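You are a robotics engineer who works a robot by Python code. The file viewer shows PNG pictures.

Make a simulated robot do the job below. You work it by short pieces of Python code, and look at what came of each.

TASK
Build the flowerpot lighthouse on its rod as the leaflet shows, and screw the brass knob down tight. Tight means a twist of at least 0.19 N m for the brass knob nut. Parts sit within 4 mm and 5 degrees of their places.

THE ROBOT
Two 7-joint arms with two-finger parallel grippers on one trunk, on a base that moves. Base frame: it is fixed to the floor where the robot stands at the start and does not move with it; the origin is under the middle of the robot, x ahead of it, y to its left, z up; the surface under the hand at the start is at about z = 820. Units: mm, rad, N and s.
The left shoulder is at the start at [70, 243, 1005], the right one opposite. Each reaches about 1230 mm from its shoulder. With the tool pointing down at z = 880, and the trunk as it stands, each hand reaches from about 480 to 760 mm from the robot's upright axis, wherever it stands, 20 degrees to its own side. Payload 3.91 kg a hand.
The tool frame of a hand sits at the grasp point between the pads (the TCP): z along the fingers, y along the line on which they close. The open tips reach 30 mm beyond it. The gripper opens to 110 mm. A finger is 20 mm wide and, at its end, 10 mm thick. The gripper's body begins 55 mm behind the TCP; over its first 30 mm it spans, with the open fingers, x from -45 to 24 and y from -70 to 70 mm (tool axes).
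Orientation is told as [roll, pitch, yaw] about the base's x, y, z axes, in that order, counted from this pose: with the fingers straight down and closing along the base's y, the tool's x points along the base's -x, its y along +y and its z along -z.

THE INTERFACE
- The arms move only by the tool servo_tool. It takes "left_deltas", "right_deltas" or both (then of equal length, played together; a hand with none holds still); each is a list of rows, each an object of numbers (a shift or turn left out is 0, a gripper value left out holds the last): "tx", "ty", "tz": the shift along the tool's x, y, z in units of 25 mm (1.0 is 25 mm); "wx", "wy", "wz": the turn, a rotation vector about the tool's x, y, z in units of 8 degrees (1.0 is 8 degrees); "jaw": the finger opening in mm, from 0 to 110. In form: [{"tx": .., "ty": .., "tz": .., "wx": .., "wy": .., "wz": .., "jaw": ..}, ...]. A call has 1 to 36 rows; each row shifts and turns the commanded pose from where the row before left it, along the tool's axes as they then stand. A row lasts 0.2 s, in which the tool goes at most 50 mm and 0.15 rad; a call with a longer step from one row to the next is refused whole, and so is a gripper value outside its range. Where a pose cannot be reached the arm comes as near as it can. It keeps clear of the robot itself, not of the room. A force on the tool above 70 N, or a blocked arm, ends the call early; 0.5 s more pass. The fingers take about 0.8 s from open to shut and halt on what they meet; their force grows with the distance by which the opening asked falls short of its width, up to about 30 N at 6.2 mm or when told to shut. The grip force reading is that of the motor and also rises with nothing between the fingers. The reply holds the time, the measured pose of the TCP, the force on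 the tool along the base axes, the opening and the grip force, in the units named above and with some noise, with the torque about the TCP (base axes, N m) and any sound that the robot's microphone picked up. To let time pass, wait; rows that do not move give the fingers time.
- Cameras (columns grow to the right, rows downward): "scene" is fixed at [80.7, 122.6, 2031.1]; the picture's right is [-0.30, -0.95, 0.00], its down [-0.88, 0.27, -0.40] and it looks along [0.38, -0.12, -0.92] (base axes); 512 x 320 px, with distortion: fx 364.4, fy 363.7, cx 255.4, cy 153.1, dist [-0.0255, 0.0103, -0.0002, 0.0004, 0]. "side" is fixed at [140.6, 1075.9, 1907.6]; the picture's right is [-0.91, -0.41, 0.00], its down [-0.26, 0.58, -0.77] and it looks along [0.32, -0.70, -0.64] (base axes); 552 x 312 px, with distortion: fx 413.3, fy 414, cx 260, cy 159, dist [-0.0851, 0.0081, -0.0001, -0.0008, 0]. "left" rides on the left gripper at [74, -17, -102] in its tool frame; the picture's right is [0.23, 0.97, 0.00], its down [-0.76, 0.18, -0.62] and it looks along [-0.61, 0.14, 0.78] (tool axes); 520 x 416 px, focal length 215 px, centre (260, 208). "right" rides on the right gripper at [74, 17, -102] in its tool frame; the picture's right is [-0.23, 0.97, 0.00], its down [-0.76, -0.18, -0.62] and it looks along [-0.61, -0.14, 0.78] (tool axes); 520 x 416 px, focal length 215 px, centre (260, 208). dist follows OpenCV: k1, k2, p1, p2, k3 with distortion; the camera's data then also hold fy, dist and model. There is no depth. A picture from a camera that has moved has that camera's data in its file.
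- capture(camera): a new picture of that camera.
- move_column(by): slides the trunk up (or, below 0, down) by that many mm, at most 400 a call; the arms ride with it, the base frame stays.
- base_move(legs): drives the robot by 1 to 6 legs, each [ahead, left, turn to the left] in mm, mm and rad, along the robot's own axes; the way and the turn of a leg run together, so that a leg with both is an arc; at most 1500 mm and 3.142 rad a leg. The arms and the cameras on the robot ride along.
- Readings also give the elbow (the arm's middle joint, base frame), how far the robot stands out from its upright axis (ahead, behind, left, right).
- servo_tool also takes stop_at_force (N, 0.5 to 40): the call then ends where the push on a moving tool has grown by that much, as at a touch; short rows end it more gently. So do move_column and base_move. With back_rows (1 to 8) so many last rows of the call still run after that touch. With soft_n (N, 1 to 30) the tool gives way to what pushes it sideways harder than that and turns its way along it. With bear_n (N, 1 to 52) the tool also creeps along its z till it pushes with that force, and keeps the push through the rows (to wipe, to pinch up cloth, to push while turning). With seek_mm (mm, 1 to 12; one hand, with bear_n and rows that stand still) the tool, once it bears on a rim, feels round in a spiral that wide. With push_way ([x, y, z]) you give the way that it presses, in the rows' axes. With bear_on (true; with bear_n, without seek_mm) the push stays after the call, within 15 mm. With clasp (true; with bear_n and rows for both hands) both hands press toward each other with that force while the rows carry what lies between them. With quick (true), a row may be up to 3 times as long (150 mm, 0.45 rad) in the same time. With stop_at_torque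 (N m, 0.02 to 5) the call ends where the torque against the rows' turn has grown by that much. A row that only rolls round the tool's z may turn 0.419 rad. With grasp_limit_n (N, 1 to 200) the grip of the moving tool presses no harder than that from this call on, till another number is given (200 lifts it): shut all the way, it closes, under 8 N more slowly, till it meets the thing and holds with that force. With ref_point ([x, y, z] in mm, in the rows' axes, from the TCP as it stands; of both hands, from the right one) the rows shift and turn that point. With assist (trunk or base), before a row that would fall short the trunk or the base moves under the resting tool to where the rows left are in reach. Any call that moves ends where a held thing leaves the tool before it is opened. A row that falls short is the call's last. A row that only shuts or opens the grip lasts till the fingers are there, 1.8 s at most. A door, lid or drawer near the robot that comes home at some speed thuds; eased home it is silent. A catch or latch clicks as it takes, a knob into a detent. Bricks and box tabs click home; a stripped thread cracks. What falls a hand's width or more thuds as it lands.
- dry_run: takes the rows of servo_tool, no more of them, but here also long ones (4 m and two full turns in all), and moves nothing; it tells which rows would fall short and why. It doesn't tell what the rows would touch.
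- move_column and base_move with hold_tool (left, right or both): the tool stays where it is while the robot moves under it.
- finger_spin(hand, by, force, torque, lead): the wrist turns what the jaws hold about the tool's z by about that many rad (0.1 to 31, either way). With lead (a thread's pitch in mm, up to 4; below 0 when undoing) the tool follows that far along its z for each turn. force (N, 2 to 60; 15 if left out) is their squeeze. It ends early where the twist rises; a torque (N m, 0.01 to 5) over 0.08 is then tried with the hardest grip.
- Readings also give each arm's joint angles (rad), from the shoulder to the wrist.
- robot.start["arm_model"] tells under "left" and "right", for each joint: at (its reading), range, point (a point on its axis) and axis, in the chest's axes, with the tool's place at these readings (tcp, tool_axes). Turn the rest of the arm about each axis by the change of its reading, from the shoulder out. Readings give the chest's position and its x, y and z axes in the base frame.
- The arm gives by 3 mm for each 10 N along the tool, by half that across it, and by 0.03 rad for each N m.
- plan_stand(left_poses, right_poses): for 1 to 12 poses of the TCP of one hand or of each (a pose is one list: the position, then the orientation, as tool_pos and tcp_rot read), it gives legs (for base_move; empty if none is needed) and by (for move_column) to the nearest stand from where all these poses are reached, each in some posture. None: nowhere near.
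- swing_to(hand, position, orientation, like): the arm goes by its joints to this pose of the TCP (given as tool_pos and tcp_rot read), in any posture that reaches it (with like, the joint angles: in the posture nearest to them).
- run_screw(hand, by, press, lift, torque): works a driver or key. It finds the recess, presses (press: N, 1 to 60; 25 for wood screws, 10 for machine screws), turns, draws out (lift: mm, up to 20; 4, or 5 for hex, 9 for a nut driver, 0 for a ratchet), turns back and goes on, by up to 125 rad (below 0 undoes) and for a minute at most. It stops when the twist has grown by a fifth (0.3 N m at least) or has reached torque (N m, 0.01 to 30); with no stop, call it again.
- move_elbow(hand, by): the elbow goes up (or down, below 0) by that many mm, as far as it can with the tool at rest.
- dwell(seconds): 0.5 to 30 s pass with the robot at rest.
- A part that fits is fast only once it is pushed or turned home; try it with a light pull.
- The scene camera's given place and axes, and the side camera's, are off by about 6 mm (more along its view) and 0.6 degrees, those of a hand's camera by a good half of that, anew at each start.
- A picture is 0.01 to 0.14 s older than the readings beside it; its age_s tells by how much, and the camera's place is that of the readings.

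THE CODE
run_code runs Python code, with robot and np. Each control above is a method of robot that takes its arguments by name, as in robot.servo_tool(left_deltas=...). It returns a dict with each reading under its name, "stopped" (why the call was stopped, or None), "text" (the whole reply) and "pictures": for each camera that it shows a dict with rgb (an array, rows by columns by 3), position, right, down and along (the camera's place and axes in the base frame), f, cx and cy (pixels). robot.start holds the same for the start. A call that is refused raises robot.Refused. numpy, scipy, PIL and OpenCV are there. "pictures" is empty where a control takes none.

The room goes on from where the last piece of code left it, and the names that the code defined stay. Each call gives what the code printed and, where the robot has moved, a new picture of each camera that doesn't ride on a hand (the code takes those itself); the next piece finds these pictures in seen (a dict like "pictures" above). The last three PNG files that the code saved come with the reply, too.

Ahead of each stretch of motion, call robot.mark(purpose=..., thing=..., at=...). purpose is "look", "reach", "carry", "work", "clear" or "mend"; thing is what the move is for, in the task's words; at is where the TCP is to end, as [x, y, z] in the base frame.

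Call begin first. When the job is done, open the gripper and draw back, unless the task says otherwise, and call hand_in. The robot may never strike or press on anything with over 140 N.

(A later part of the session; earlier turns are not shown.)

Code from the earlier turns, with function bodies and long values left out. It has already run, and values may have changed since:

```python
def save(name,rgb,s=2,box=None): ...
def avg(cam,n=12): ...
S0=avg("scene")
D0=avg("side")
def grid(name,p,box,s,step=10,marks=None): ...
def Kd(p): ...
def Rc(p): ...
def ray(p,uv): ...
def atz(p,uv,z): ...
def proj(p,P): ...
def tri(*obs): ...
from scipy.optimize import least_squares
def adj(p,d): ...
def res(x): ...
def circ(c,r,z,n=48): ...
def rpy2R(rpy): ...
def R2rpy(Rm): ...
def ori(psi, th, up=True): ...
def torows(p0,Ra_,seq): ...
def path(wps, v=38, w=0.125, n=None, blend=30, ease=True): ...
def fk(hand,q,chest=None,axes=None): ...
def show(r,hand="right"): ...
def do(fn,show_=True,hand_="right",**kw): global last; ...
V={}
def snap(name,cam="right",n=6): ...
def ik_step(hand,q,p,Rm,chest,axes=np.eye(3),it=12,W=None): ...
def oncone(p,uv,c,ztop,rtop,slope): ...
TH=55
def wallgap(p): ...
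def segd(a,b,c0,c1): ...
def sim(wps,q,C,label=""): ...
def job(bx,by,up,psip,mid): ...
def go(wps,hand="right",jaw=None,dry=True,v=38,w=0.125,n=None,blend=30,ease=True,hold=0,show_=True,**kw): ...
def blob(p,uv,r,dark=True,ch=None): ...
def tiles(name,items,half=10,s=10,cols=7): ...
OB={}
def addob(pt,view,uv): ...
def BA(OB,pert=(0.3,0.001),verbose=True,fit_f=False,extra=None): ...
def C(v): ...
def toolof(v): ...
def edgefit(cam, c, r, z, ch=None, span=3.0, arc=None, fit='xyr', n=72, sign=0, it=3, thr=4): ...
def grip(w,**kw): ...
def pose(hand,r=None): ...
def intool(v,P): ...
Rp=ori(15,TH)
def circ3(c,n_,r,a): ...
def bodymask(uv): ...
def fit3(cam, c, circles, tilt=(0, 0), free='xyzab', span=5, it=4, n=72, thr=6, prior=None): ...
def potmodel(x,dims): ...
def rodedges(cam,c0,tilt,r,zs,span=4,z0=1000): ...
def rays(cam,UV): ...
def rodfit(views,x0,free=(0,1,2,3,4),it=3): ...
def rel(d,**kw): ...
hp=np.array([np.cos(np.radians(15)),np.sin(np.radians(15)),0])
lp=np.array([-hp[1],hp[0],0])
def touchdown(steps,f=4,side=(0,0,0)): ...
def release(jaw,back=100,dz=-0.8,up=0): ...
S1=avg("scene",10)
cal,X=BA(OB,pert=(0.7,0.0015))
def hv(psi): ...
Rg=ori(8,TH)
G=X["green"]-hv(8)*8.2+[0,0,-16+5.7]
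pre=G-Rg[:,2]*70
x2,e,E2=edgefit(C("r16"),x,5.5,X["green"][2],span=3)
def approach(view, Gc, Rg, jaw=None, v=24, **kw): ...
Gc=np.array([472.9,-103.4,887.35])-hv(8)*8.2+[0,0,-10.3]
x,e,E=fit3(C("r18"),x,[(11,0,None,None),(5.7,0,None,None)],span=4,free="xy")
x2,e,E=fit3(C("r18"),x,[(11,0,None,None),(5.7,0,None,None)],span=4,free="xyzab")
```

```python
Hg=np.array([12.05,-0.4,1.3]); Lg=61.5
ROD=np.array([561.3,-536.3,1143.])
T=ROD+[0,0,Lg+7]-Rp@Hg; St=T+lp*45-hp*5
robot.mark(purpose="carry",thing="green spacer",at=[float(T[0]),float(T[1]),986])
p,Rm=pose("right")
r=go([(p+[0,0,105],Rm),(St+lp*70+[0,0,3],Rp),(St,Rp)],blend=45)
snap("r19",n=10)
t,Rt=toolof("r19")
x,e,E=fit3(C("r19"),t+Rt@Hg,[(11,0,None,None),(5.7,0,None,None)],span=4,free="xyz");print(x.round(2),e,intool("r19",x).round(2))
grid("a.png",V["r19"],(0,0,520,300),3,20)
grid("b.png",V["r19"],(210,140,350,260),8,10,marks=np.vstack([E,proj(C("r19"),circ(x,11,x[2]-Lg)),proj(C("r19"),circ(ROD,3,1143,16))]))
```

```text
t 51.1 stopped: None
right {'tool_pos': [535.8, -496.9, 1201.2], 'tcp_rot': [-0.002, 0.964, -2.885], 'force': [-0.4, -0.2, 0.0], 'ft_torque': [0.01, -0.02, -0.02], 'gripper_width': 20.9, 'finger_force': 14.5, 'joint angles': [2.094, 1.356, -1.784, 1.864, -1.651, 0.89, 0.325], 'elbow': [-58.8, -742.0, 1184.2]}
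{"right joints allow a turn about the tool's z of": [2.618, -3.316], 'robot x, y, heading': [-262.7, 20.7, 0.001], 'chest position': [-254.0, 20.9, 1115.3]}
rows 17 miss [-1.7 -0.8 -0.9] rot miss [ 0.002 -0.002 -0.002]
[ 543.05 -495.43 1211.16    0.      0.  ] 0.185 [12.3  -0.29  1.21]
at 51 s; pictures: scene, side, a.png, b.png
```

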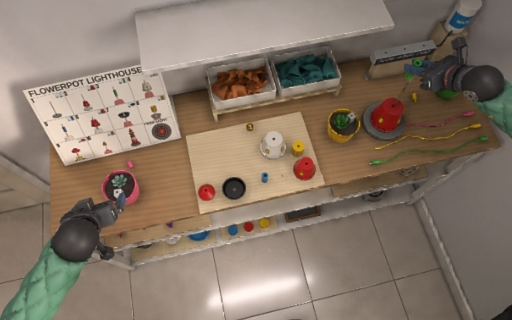

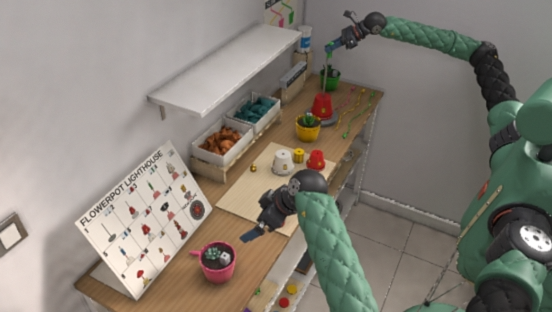

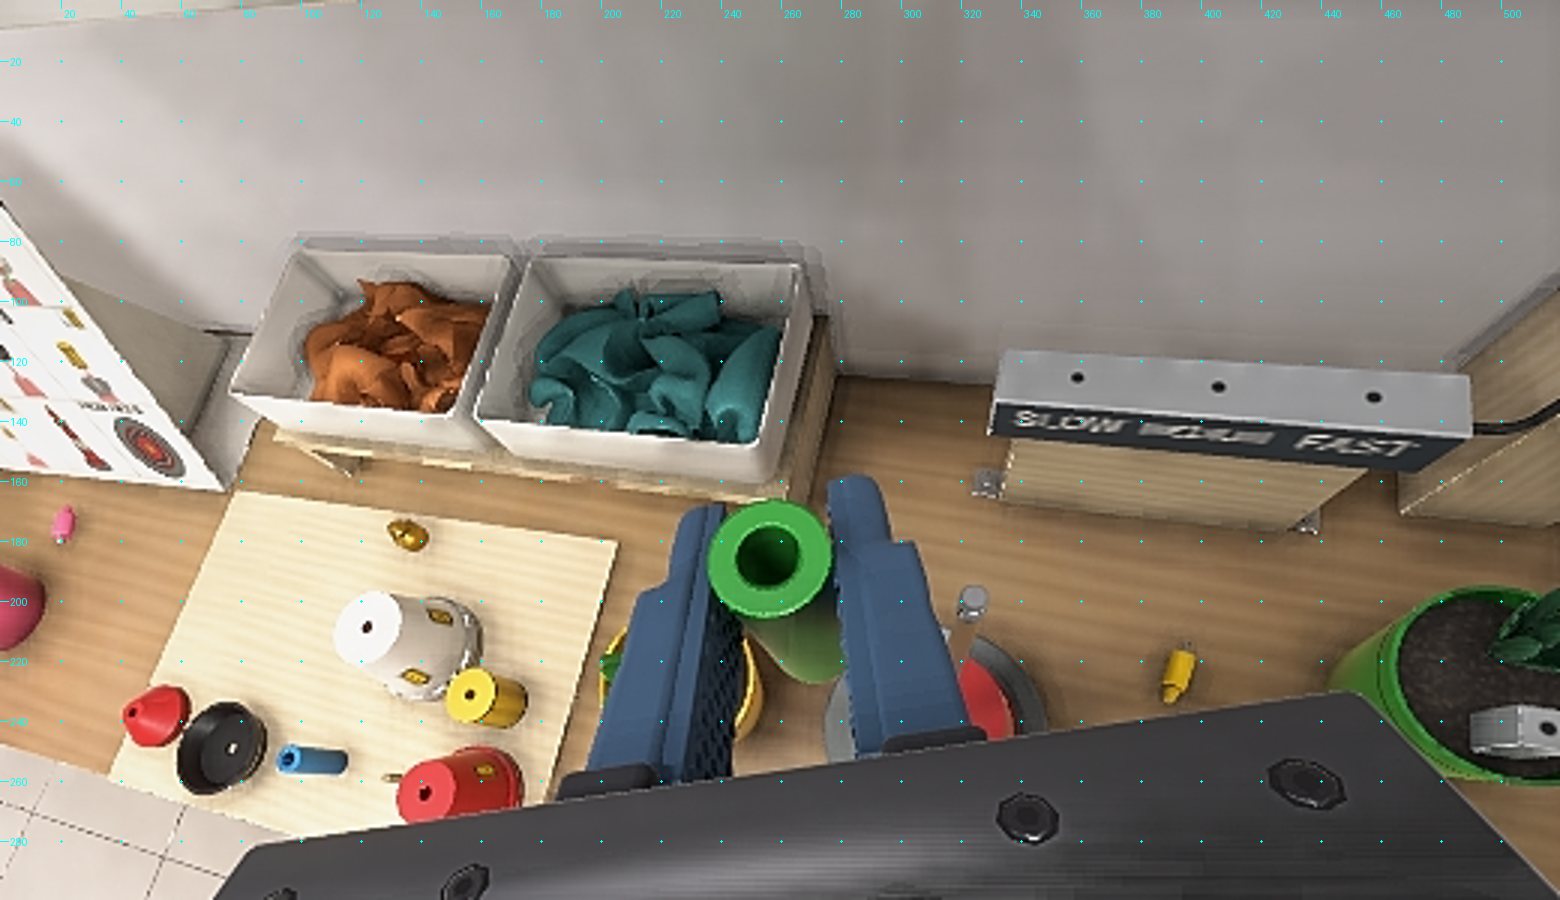

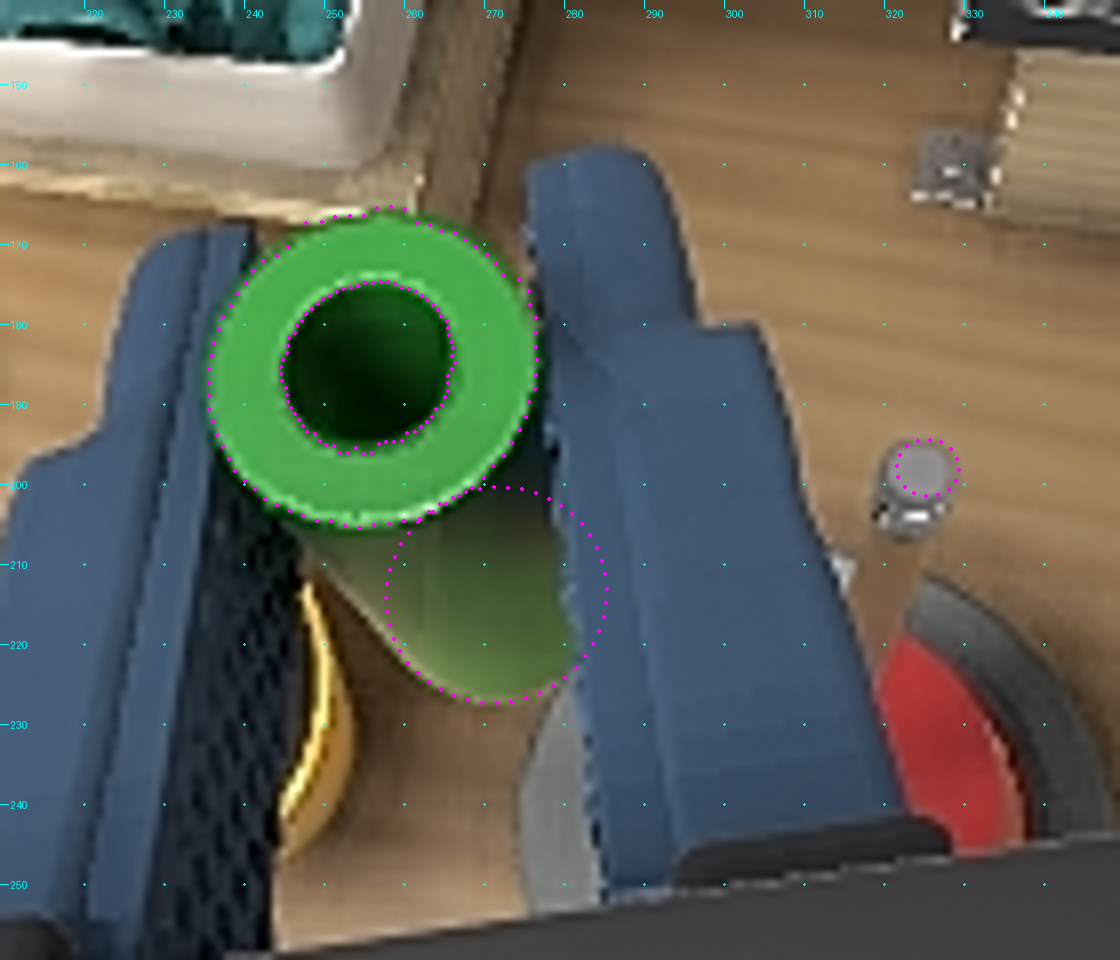

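```python
xt,e,E=edgefit(C("r19"),atz(C("r19"),(324.3,198.2),1143),3,1143,span=1.5,fit="xy");print(xt.round(2),e,proj(C("r19"),xt[:3]))
xbot,e,E2=edgefit(C("r19"),x,11,x[2]-Lg,span=2,arc=[(120,230)],fit="xy",n=144);print(xbot.round(2),e)
for pt,uv,r_,ch in [("dot1",(358.7,125.5),2.3,None),("dot2",(405.7,128.7),2.5,None),("dot3",(457.5,132),2.8,None),("white",(122,208.7),2.3,None),("yellow",(156.3,231),2.3,0),("small",(141,264),2.6,0),("blue",(97.3,252.7),2.1,2),("roof",(44,237.5),2,0)]:
    addob(pt,"r19",blob(V["r19"],uv,r_,1,ch))
RAD=dict(dot1=3.6,dot2=3.6,dot3=3.6,white=5,yellow=5,small=5,blue=5.5,roof=4.5,sens=4.5)
CH=dict(yellow=0,small=0,blue=2,roof=0)
def locate(v,keys,mask=None,verbose=True):
    cam=C(v);ob={}
    for k in keys:
        uv=proj(cam,X[k])[0]
        if not(4<uv[0]<515 and 4<uv[1] and bodymask(uv[None]+[0,4])[0]): continue
        rr=np.linalg.norm(proj(cam,circ(X[k],RAD[k],X[k][2],12))-uv,axis=1).max()
        b=np.array(blob(cam,uv,rr,1,CH.get(k)))
        if np.linalg.norm(b-uv)<2.5: ob[k]=b
    sp=np.array([.7]*3+[.0015]*3);P=np.array([X[k] for k in ob]);U=np.array(list(ob.values()))
    so=least_squares(lambda d:np.r_[d,(proj(adj(cam,d*sp),P)-U).ravel()/0.15],np.zeros(6),loss="soft_l1")
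    q=adj(cam,so.x*sp)
    if verbose: print(v,"located by",list(ob),"shift",(q["position"]-cam["position"]).round(2),"res",np.abs(proj(q,P)-U).max(1).round(2))
    return q
LM=["dot1","dot2","dot3","white","yellow","small","blue","roof"]
q19=locate("r19",LM)
tipW=atz(q19,proj(C("r19"),xt[:3])[0],1143); print("tip in map",tipW)
d=np.r_[xt[:2]-(x[:2]+xbot[:2])/2,1143+5-(x[2]-Lg)];print(d)
r=rel(d,v=16)
snap("r20",n=10)
q20=locate("r20",LM)
xs,e,E=fit3(q20,toolof("r20")[0]+toolof("r20")[1]@intool("r19",x),[(11,0,None,None),(5.7,0,None,None)],span=3,free="xyz");print(xs.round(2),e)
grid("b.png",V["r20"],(210,140,350,260),8,10,marks=np.vstack([E,proj(q20,np.vstack([circ(tipW,4,z,12) for z in (1143,1100,1060)]))]))
grid("a.png",V["r19"],(70,200,190,280),8,10)
```

```text
[ 560.76 -535.43 1143.      3.  ] 0.1925275929169009 [[324.31077739 198.55340185]]
[ 543.18 -494.77 1149.66   11.  ] 0.21263477031022107
r19 located by ['dot1', 'dot2', 'dot3', 'white', 'yellow', 'small', 'blue', 'roof'] shift [ 0.71 -0.27  0.57] res [0.04 0.09 0.03 0.12 0.05 0.07 0.21 0.16]
tip in map [ 562.17347293 -535.66545475 1143.        ]
[ 17.64238799 -40.32501828  -1.65598153]
t 52.5 stopped: None
right {'tool_pos': [553.4, -537.5, 1199.3], 'tcp_rot': [-0.002, 0.964, -2.885], 'force': [0.7, 0.1, -0.9], 'ft_torque': [-0.01, 0.02, 0.0], 'gripper_width': 20.9, 'finger_force': 15.0, 'joint angles': [2.115, 1.353, -1.822, 1.775, -1.578, 0.867, 0.211], 'elbow': [-59.9, -743.7, 1186.9]}
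{"right joints allow a turn about the tool's z of": [2.793, -3.142], 'robot x, y, heading': [-262.7, 20.7, 0.003], 'chest position': [-254.6, 19.4, 1111.8]}
rows 5 miss [ 0.6 -0.6 -0.1] rot miss [ 0.    -0.001  0.001]
r20 located by ['dot1', 'dot2', 'dot3', 'white', 'yellow', 'blue', 'roof'] shift [ 0.38  0.26 -0.26] res [0.03 0.1  0.04 0.08 0.11 0.32 0.3 ]
[ 562.37 -536.37 1209.38    0.      0.  ] 0.189
at 52 s; pictures: scene, side, b.png, a.png
```

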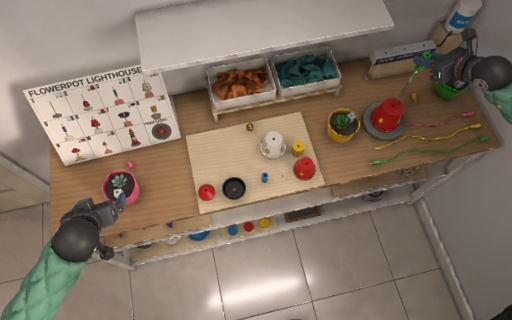

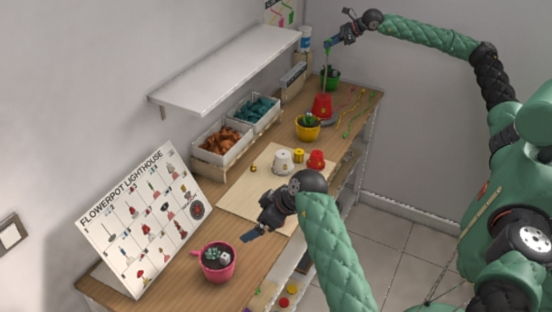

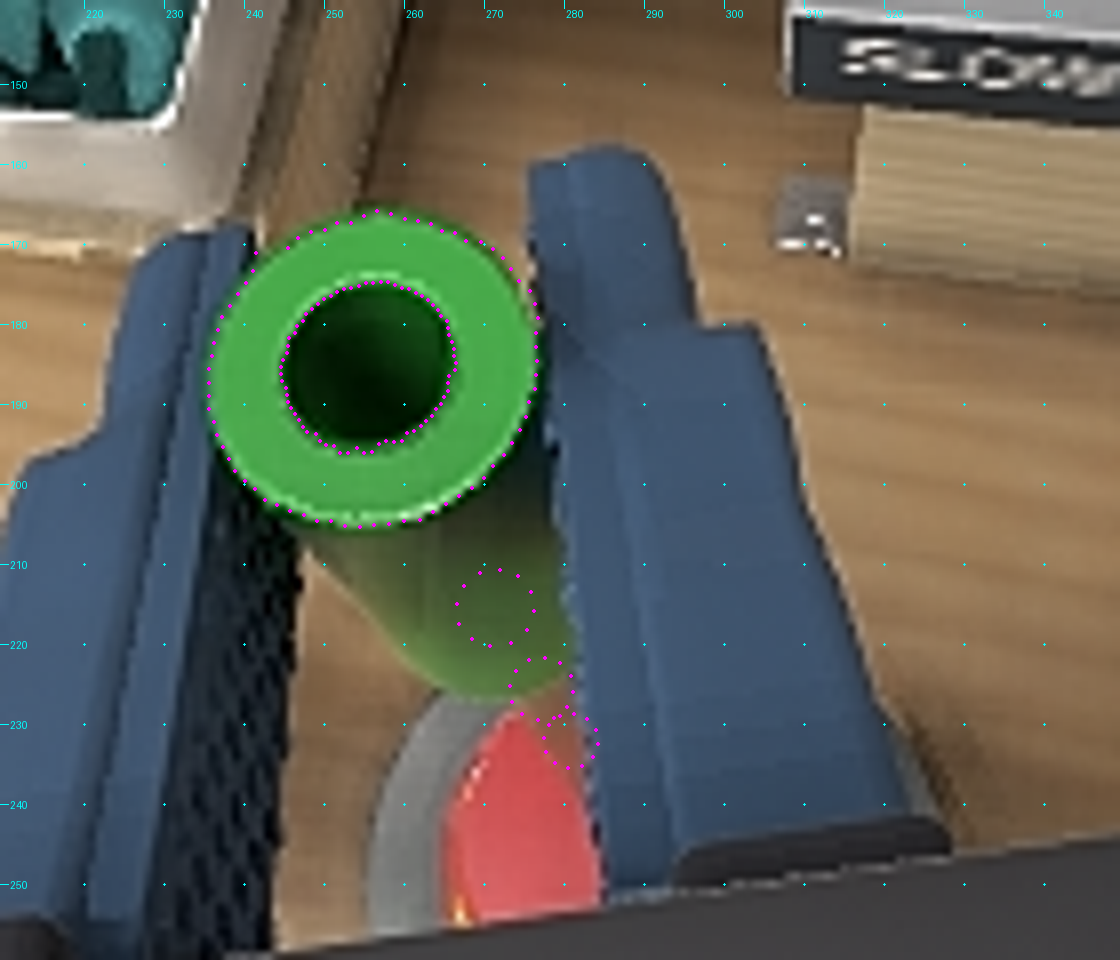

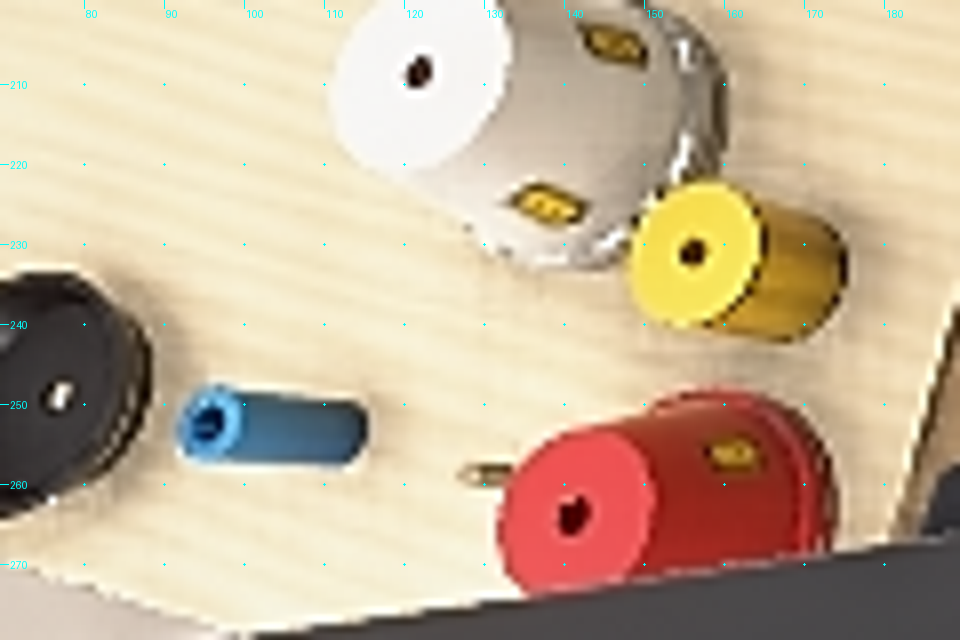

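```python
r=touchdown([2,2,2,2,3,4,5,5],3,side=(-0.2,0.4,0))
if r["stopped"] is None:
    r=rel([-1.0,-0.3,-179],v=17,soft_n=2)
snap("r21",n=8)
t,Rt=toolof("r21")
x,e,E=fit3(C("r21"),t+Rt@Hg,[(11,0,None,None),(5.7,0,[(130,300)],None)],span=4,free="xyz");print(x.round(2),e,intool("r21",x).round(2))
grid("b.png",V["r21"],(170,120,360,280),6,10,marks=np.vstack([E,proj(C("r21"),circ(x,11,x[2]-Lg))]))
```

```text
t 54.5 stopped: None
right {'tool_pos': [554.0, -536.5, 1174.3], 'tcp_rot': [-0.002, 0.964, -2.885], 'force': [-1.1, -0.1, 0.3], 'ft_torque': [-0.02, 0.0, -0.01], 'gripper_width': 20.9, 'finger_force': 14.6, 'joint angles': [2.084, 1.367, -1.826, 1.794, -1.604, 0.834, 0.223], 'elbow': [-64.2, -742.4, 1176.2]}
{"right joints allow a turn about the tool's z of": [2.793, -3.142], 'robot x, y, heading': [-262.7, 20.7, 0.001], 'chest position': [-254.5, 19.4, 1111.8]}
t 57.5 stopped: None
right {'tool_pos': [551.6, -537.6, 995.7], 'tcp_rot': [-0.007, 0.963, -2.886], 'force': [0.6, -0.9, 0.6], 'ft_torque': [-0.04, 0.01, -0.01], 'gripper_width': 20.8, 'finger_force': 13.3, 'joint angles': [1.833, 1.41, -1.869, 1.852, -1.803, 0.574, 0.319], 'elbow': [-73.6, -749.9, 1130.0]}
{"right joints allow a turn about the tool's z of": [2.618, -3.316], 'robot x, y, heading': [-262.7, 20.7, 0.003], 'chest position': [-254.5, 19.2, 1111.9]}
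rows 13 miss [-0.6  0.5 -0.8] rot miss [0.001 0.002 0.002]
[ 561.22 -534.17 1004.21    0.      0.  ] 0.29 [12.34 -0.25  1.92]
at 58 s; pictures: scene, side, b.png
```

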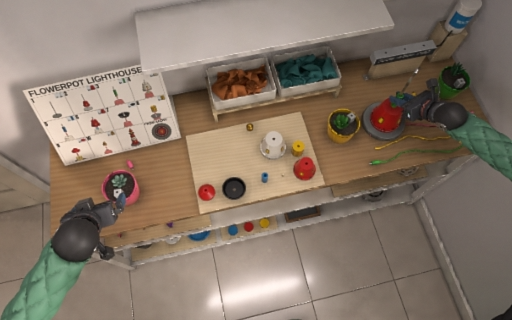

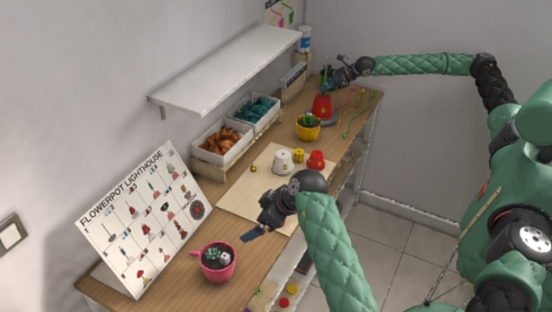

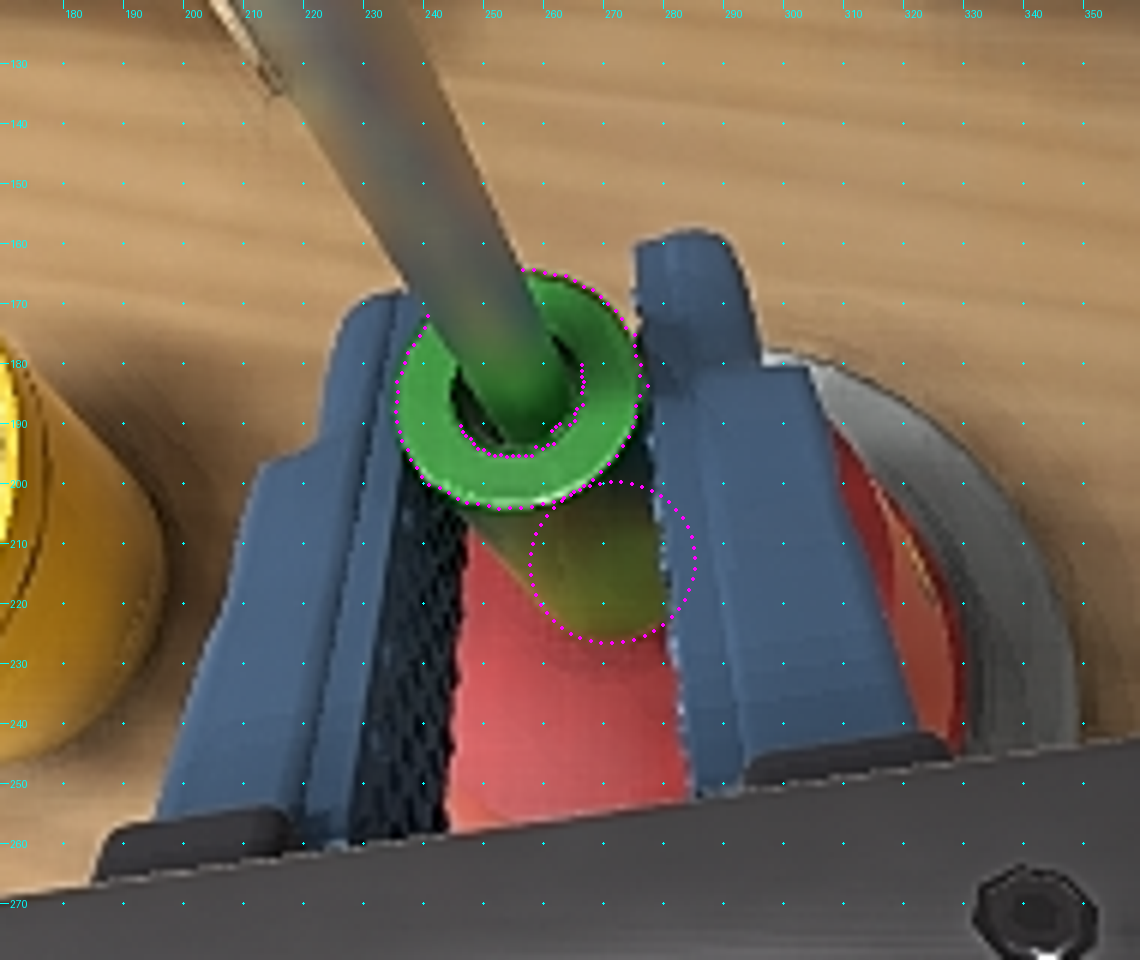

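```python
r=touchdown([2.5,2,1.2,1.2,1.2,1.2,1.2,1.2],3)
p,Rm=pose("right");print(p)
if r["stopped"]:
    robot.mark(purpose="clear",thing="green spacer",at=[float(v) for v in (p-Rm[:,2]*90)])
    r=release(46,90)
snap("r22",n=8)
x,e,E=fit3(C("r22"),[561.5,-535.5,935.5],[(35.75,0,None,None)],span=5,free="xyz",n=144);print(x.round(2),e)
x2,e,E2=fit3(C("r22"),[561.5,-535.5,997],[(11,0,None,None)],span=5,free="xyz");print(x2.round(2),e)
grid("a.png",V["r22"],(0,0,520,300),3,20,marks=np.vstack([E,E2]))
zb=825.8
print("big",oncone(C("r15"),(278.3,194.7),(560.5,-537.6),935.4,37,0.18),"at pick",oncone(C("r6"),(278,178.3),(597.1,43.3),922.2,37,0.18))
print("white",oncone(C("r16"),(289.7,67.7),X["white"],X["white"][2],29.5,0.19),oncone(C("r16"),(237.7,70.3),X["white"],X["white"][2],29.5,0.19))
print("small",oncone(C("r16"),(334,173),X["small"],X["small"][2],24.5,0.19),oncone(C("r16"),(391.7,171.7),X["small"],X["small"][2],24.5,0.19))
for k,r0 in(("white",28),("small",23),("yellow",20),("blue",10)): print(k,edgefit(C("r16"),X[k],r0,X[k][2],span=5)[:2],edgefit(C("r16"),X[k],5,X[k][2],span=3)[:2])
```

```text
t 58.7 stopped: stopped in row 3 (right hand): the force on the tool changed by as much as was asked; the commanded pose now lies on the row's line, as far along as the tool got
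right {'tool_pos': [553.3, -535.8, 992.0], 'tcp_rot': [-0.005, 0.964, -2.885], 'force': [2.4, -0.4, 0.3], 'ft_torque': [-0.02, 0.0, -0.01], 'gripper_width': 20.8, 'finger_force': 13.5, 'joint angles': [1.827, 1.41, -1.868, 1.852, -1.808, 0.571, 0.321], 'elbow': [-77.1, -751.3, 1132.6]}
{"right joints allow a turn about the tool's z of": [2.618, -3.316], 'robot x, y, heading': [-262.7, 20.7, 0.001], 'chest position': [-254.5, 19.3, 1111.8], 'stopped in row 3 (right hand)': "the force on the tool changed by as much as was asked; the commanded pose now lies on the row's line, as far along as the tool got"}
[ 553.18543052 -536.14812074  992.20879848]
t 61.2 stopped: None
right {'tool_pos': [480.9, -554.7, 1042.3], 'tcp_rot': [-0.006, 0.964, -2.885], 'force': [0.0, 1.4, -0.4], 'ft_torque': [0.01, 0.02, -0.01], 'gripper_width': 45.6, 'finger_force': 0.1, 'joint angles': [1.866, 1.55, -1.785, 1.969, -1.735, 0.691, 0.246], 'elbow': [-144.5, -763.5, 1120.0]}
{"right joints allow a turn about the tool's z of": [2.618, -3.142], 'robot x, y, heading': [-262.6, 20.7, 0.003], 'chest position': [-254.5, 19.9, 1111.7]}
[ 559.1  -536.15  936.      0.      0.  ] 0.103
[ 559.7  -535.05  996.65    0.      0.  ] 0.099
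big (np.float64(-155.1), np.float64(65.9)) at pick (np.float64(-148.5), np.float64(52.8))
white (np.float64(-144.3), np.float64(41.9)) (np.float64(125.2), np.float64(40.4))
small (np.float64(131.8), np.float64(32.8)) (np.float64(-141.2), np.float64(35.5))
white (array([ 583.46078786, -105.8884328 ,  904.12529169,   29.00908175]), 0.12663635363845654) (array([ 583.23405159, -105.971202  ,  904.12529169,    4.94265717]), 0.07787361625264894)
small (array([ 469.67086927, -182.11532192,  890.10714858,   23.33501357]), 0.11884001091461151) (array([ 469.68259791, -182.20231345,  890.10714858,    5.05021423]), 0.07923718508791562)
yellow (array([ 544.29901373, -184.10341065,  872.16403601,   20.98635893]), 0.16220812689557068) (array([ 544.40217319, -184.08576005,  872.16403601,    4.58597749]), 0.08962525925838882)
blue (array([478.33942898, -38.50793074, 872.95514401,  11.00112131]), 0.10757184422143681) (array([478.33701251, -38.460323  , 872.95514401,   5.66963184]), 0.07985251757365588)
at 61 s; pictures: scene, side, a.png
```

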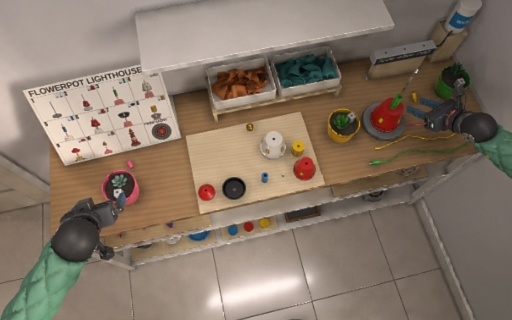

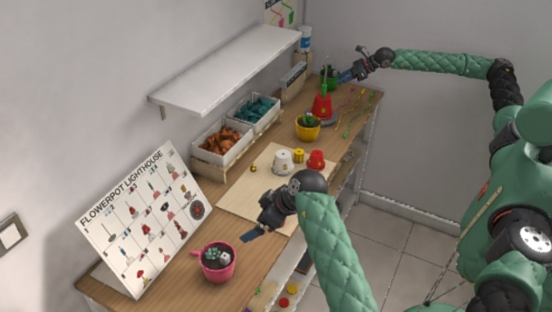

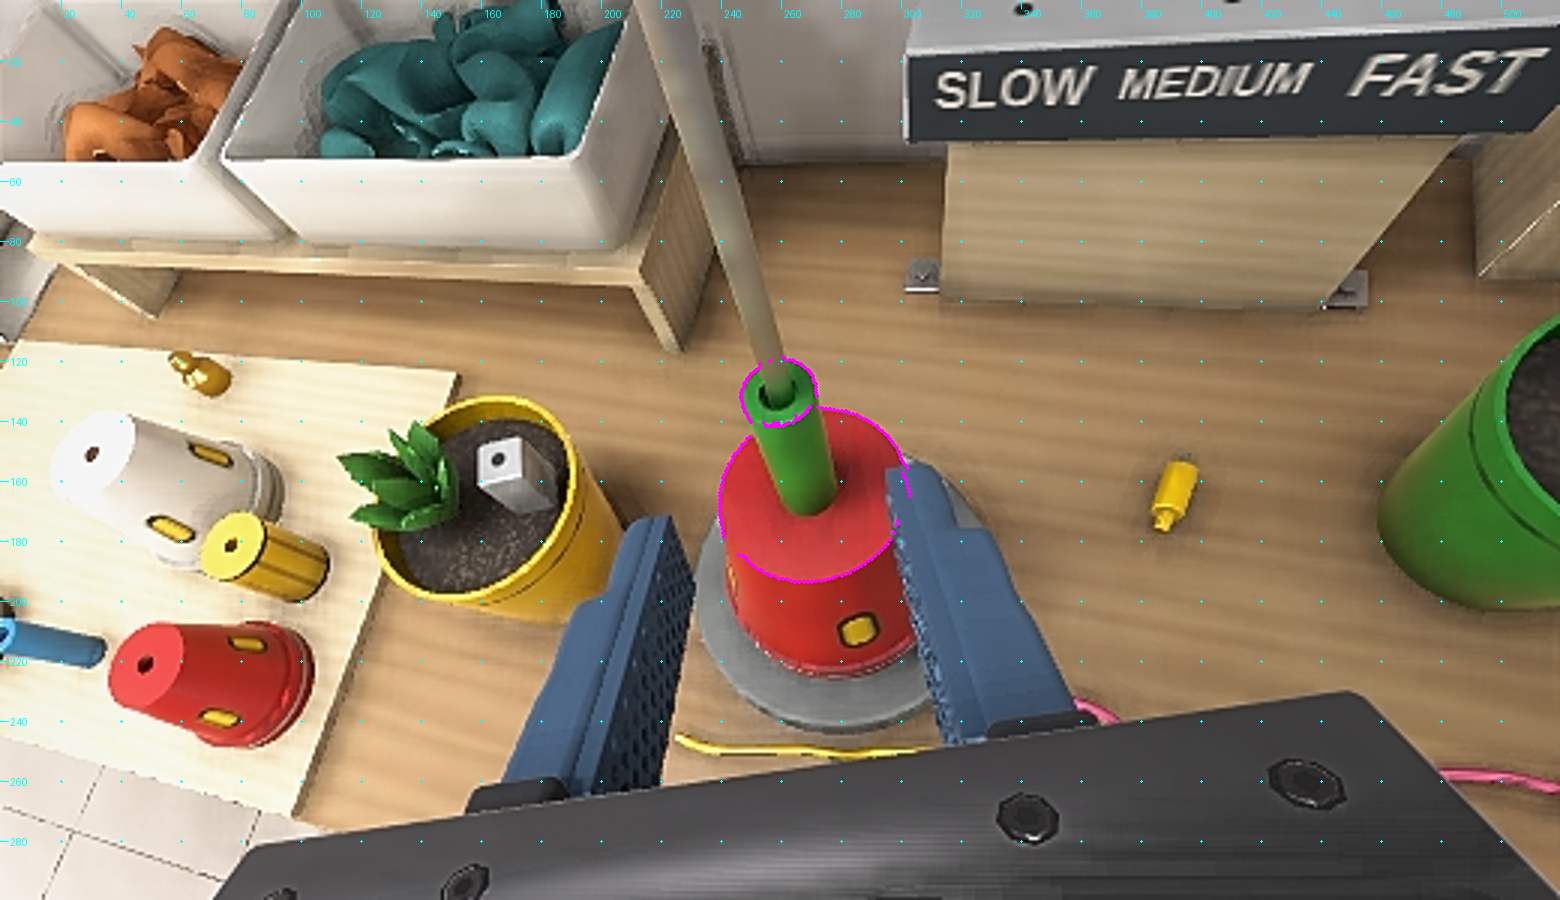

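```python
psi=25.6; Rg=ori(psi,TH); G=X["white"]-hv(psi)*16.0+[0,0,-0.5]; pre=G-Rg[:,2]*70
robot.mark(purpose="reach",thing="white pot",at=[float(v) for v in G])
r=go([((478,-330,1020),ori(20,TH)),(pre+[-12,-50,25],Rg),(pre,Rg)],jaw=94,blend=40)
snap("r23",n=8)
x,e,E=edgefit(C("r23"),X["white"],29,X["white"][2],span=5);print(x.round(2),e)
x2,e,E2=edgefit(C("r23"),x,5,X["white"][2],span=3);print(x2.round(2),e)
grid("a.png",V["r23"],(0,0,520,300),3,20,marks=np.vstack([E,E2]))
```

```text
t 65.0 stopped: None
right {'tool_pos': [517.2, -135.9, 945.5], 'tcp_rot': [0.003, 0.958, -2.695], 'force': [0.1, 0.6, -0.1], 'ft_torque': [0.01, 0.03, -0.01], 'gripper_width': 94.3, 'finger_force': 0.0, 'joint angles': [1.656, 0.962, -1.784, 2.142, -2.466, 0.813, 1.143], 'elbow': [144.1, -646.2, 1134.3]}
{"right joints allow a turn about the tool's z of": [3.316, -4.887], 'robot x, y, heading': [-262.6, 20.8, 0.003], 'chest position': [-253.2, 20.7, 1111.4]}
rows 13 miss [-0.3  0.8  1.4] rot miss [-0.004  0.002 -0.002]
[ 584.65 -106.62  904.13   29.07] 0.1165148360112736
[ 584.64 -106.62  904.13    5.06] 0.09661619828865187
at 65 s; pictures: scene, side, a.png
```

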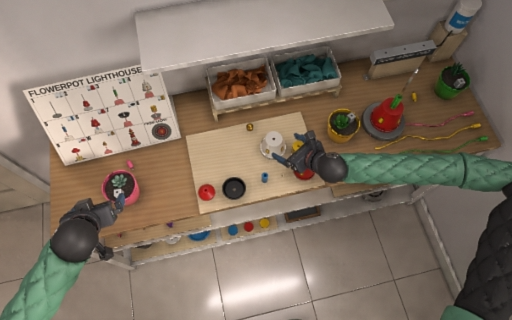

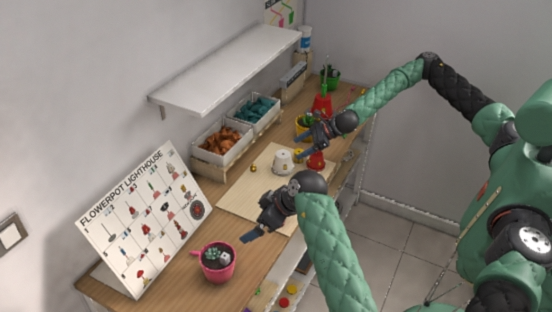

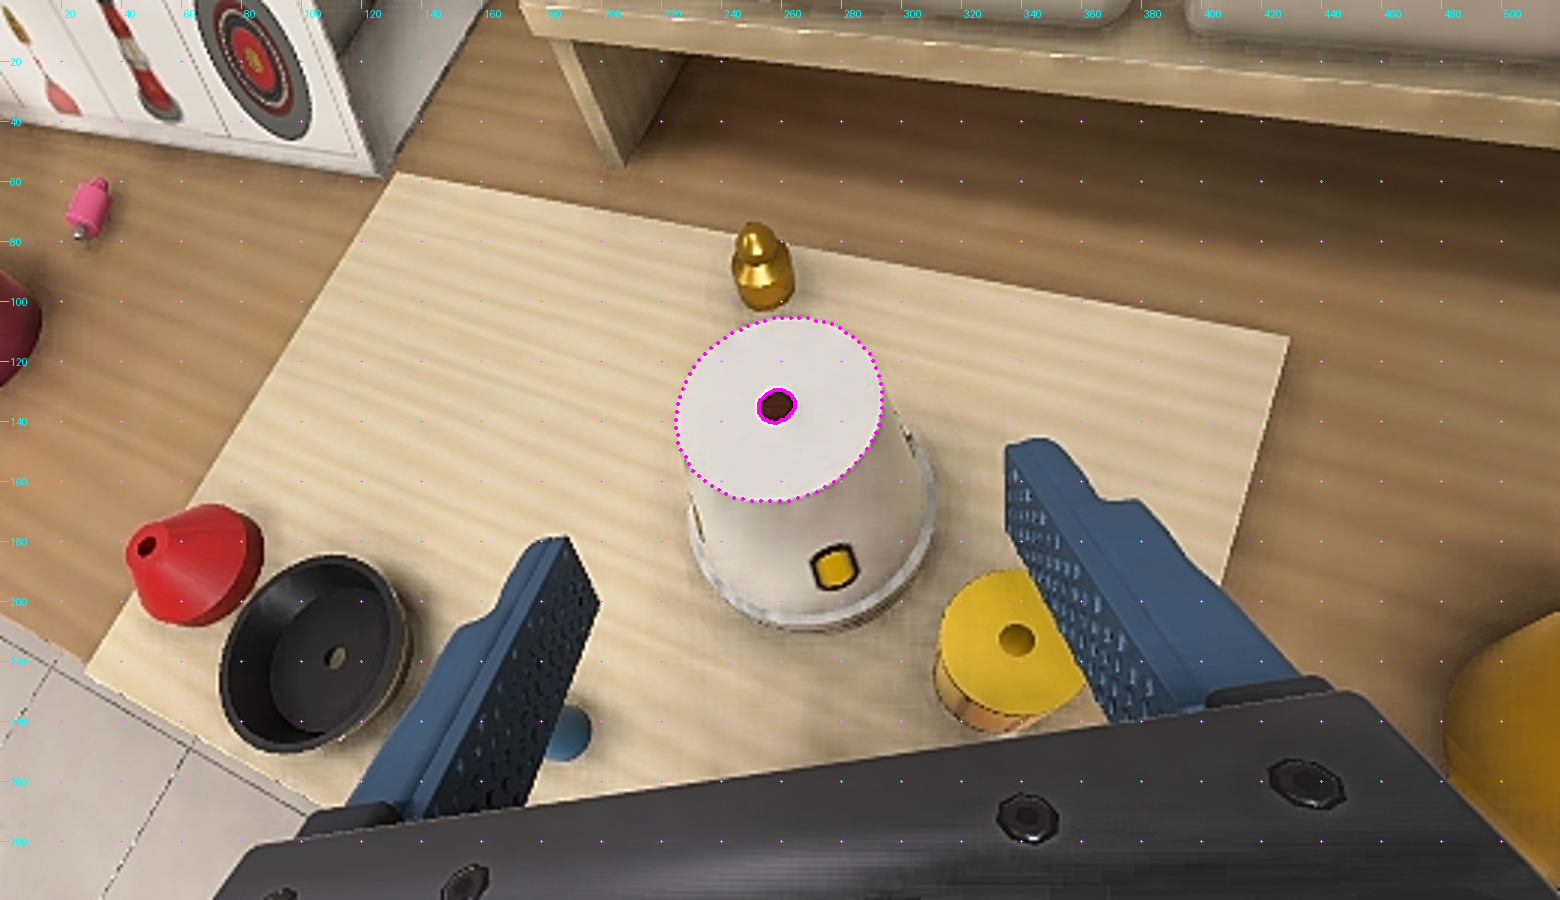

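```python
Gc=np.array([584.65,-106.62,904.13])-hv(psi)*15.3+[0,0,-2.6]
r=approach("r23",Gc,Rg,jaw=86)
snap("r24",n=8)
x,e,E=fit3(C("r24"),X["white"],[(29.05,0,None,None),(5.06,0,None,None)],span=5,free="xyz");print(x.round(2),e,intool("r24",x).round(2))
r=grip(0,grasp_limit_n=25)
snap("r25",n=8)
x,e,E=fit3(C("r25"),x[:3],[(29.05,0,None,None),(5.06,0,None,None)],span=5,free="xyzab");print(x.round(3),e,intool("r25",x).round(2))
Hw=intool("r25",x)
grid("a.png",V["r25"],(170,100,360,260),6,20,marks=E)
```

```text
t 66.5 stopped: None
right {'tool_pos': [570.3, -113.8, 900.3], 'tcp_rot': [-0.009, 0.962, -2.694], 'force': [0.4, 0.1, -0.8], 'ft_torque': [0.02, -0.02, -0.01], 'gripper_width': 86.1, 'finger_force': 0.0, 'joint angles': [1.592, 0.866, -1.792, 2.002, -2.524, 0.744, 1.161], 'elbow': [184.6, -611.2, 1113.0]}
{"right joints allow a turn about the tool's z of": [3.316, -4.887], 'robot x, y, heading': [-262.7, 20.7, 0.001], 'chest position': [-252.7, 22.0, 1114.0]}
rows 5 miss [ 0.6 -2.2 -1.1] rot miss [0.003 0.001 0.006]
[ 584.45 -107.36  904.07    0.      0.  ] 0.117 [11.12 -0.83 10.46]
t 67.7 stopped: None
right {'tool_pos': [571.6, -113.1, 901.6], 'tcp_rot': [-0.006, 0.966, -2.694], 'force': [-0.7, 0.8, -0.2], 'mean force': [0.06, 0.0, -0.15], 'ft_torque': [-0.03, -0.04, 0.04], 'gripper_width': 68.7, 'finger_force': 23.5, 'joint angles': [1.59, 0.866, -1.791, 2.004, -2.529, 0.745, 1.162], 'elbow': [180.0, -614.0, 1110.4]}
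{"right joints allow a turn about the tool's z of": [3.316, -4.887], 'robot x, y, heading': [-262.7, 20.7, 0.001], 'chest position': [-252.7, 22.0, 1113.9]}
[ 584.073 -106.92   905.304    0.005   -0.007] 0.092 [10.76 -0.25 10.12]
at 68 s; pictures: scene, side, a.png
```

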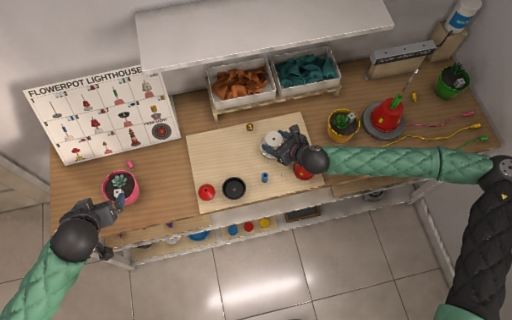

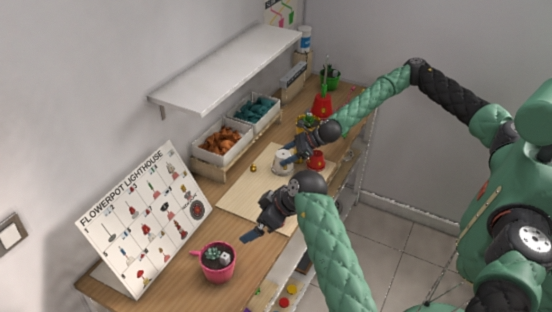

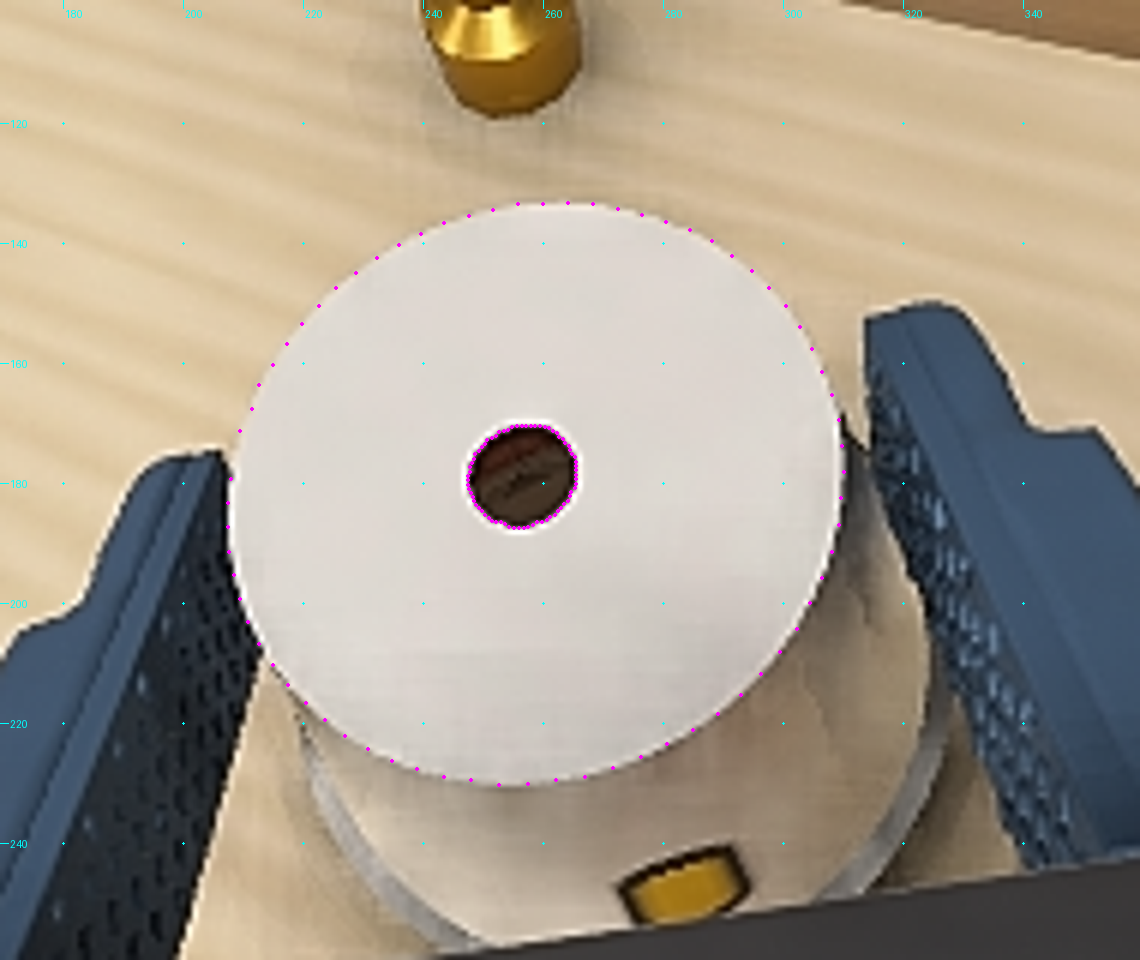

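```python
ROD=np.array([561.8,-535.6,1143.])
T=ROD+[0,0,78.3+16]-Rp@Hw
robot.mark(purpose="carry",thing="white pot",at=[float(T[0]),float(T[1]),997])
p,Rm=pose("right")
r=go([(p+[-2,0,110],Rm),(T+[-8,140,4],Rp),(T,Rp)],blend=45)
snap("r26",n=8)
t,Rt=toolof("r26")
x,e,E=fit3(C("r26"),t+Rt@Hw,[(29.05,0,None,None),(5.06,0,[(130,300)],None)],span=6,free="xyzab");print(x.round(3),e,intool("r26",x).round(2))
grid("a.png",V["r26"],(0,0,520,300),3,20,marks=E)
```

```text
t 72.3 stopped: None
right {'tool_pos': [546.2, -538.0, 1234.9], 'tcp_rot': [-0.004, 0.958, -2.885], 'force': [0.3, 0.4, -1.7], 'ft_torque': [-0.03, 0.01, -0.02], 'gripper_width': 68.7, 'finger_force': 23.5, 'joint angles': [2.079, 1.347, -1.709, 1.761, -1.564, 0.949, 0.202], 'elbow': [-56.4, -742.8, 1181.8]}
{"right joints allow a turn about the tool's z of": [2.793, -3.142], 'robot x, y, heading': [-262.7, 20.7, 0.001], 'chest position': [-255.7, 19.9, 1110.1]}
rows 18 miss [-1.7  0.8  0.3] rot miss [ 0.002  0.003 -0.002]
[ 560.099 -535.503 1237.292    0.004   -0.007] 0.117 [10.73 -0.24 10.15]
at 72 s; pictures: scene, side, a.png
```

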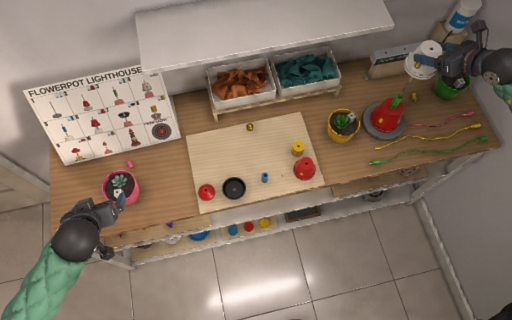

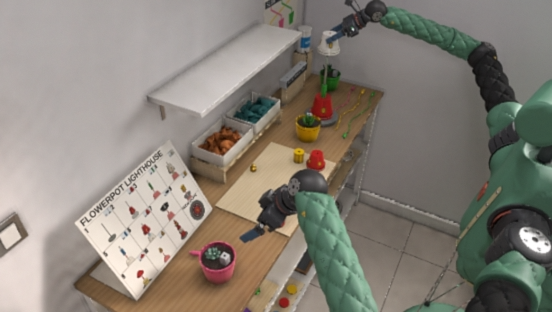

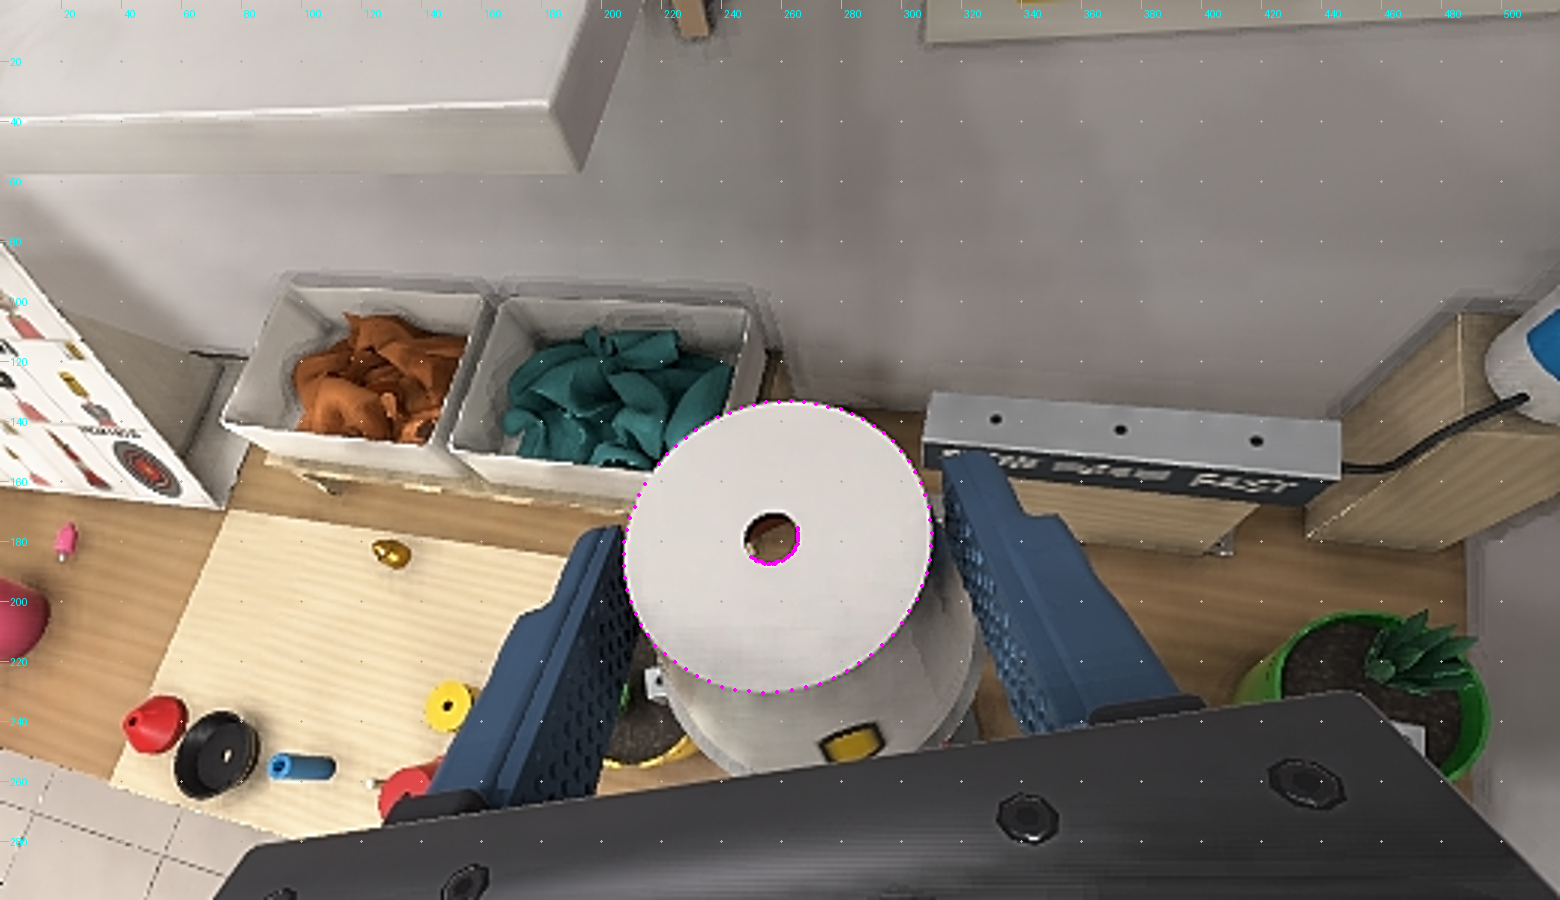

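```python
p,Rm=pose("right"); d=ROD+[0,0,8.5]-(p+Rm@Hw); print(d)
r=rel(d,v=22)
snap("r27",n=12)
t,Rt=toolof("r27")
x,e,E=fit3(C("r27"),t+Rt@Hw,[(29.05,0,None,None)],span=4,free="xyz");print(x.round(3),e,intool("r27",x).round(2))
q=dict(V["r27"]);q["rgb"]=255*(q["rgb"]/255)**0.7
grid("b.png",q,(236,158,278,200),22,5,marks=proj(C("r27"),np.vstack([circ(x,3,ROD[2],24),circ(x,5.06,x[2],24)])))
print(proj(C("r27"),[x[0],x[1],1143]))
```

```text
[  1.69273586  -0.75897312 -86.08272792]
t 74.5 stopped: None
right {'tool_pos': [547.6, -541.2, 1148.2], 'tcp_rot': [-0.006, 0.958, -2.887], 'force': [-1.0, 0.4, -1.8], 'ft_torque': [-0.01, 0.03, 0.01], 'gripper_width': 68.7, 'finger_force': 23.3, 'joint angles': [1.972, 1.395, -1.74, 1.819, -1.635, 0.824, 0.227], 'elbow': [-70.8, -750.8, 1160.8]}
{"right joints allow a turn about the tool's z of": [2.793, -3.142], 'robot x, y, heading': [-262.7, 20.7, 0.001], 'chest position': [-254.2, 20.8, 1113.7]}
rows 6 miss [-0.  -1.9  0.3] rot miss [-0.001 -0.001 -0.   ]
[ 562.011 -537.696 1152.232    0.       0.   ] 0.109 [10.71 -0.29 10.19]
[[259.59680158 184.81631419]]
at 75 s; pictures: scene, side, b.png
```

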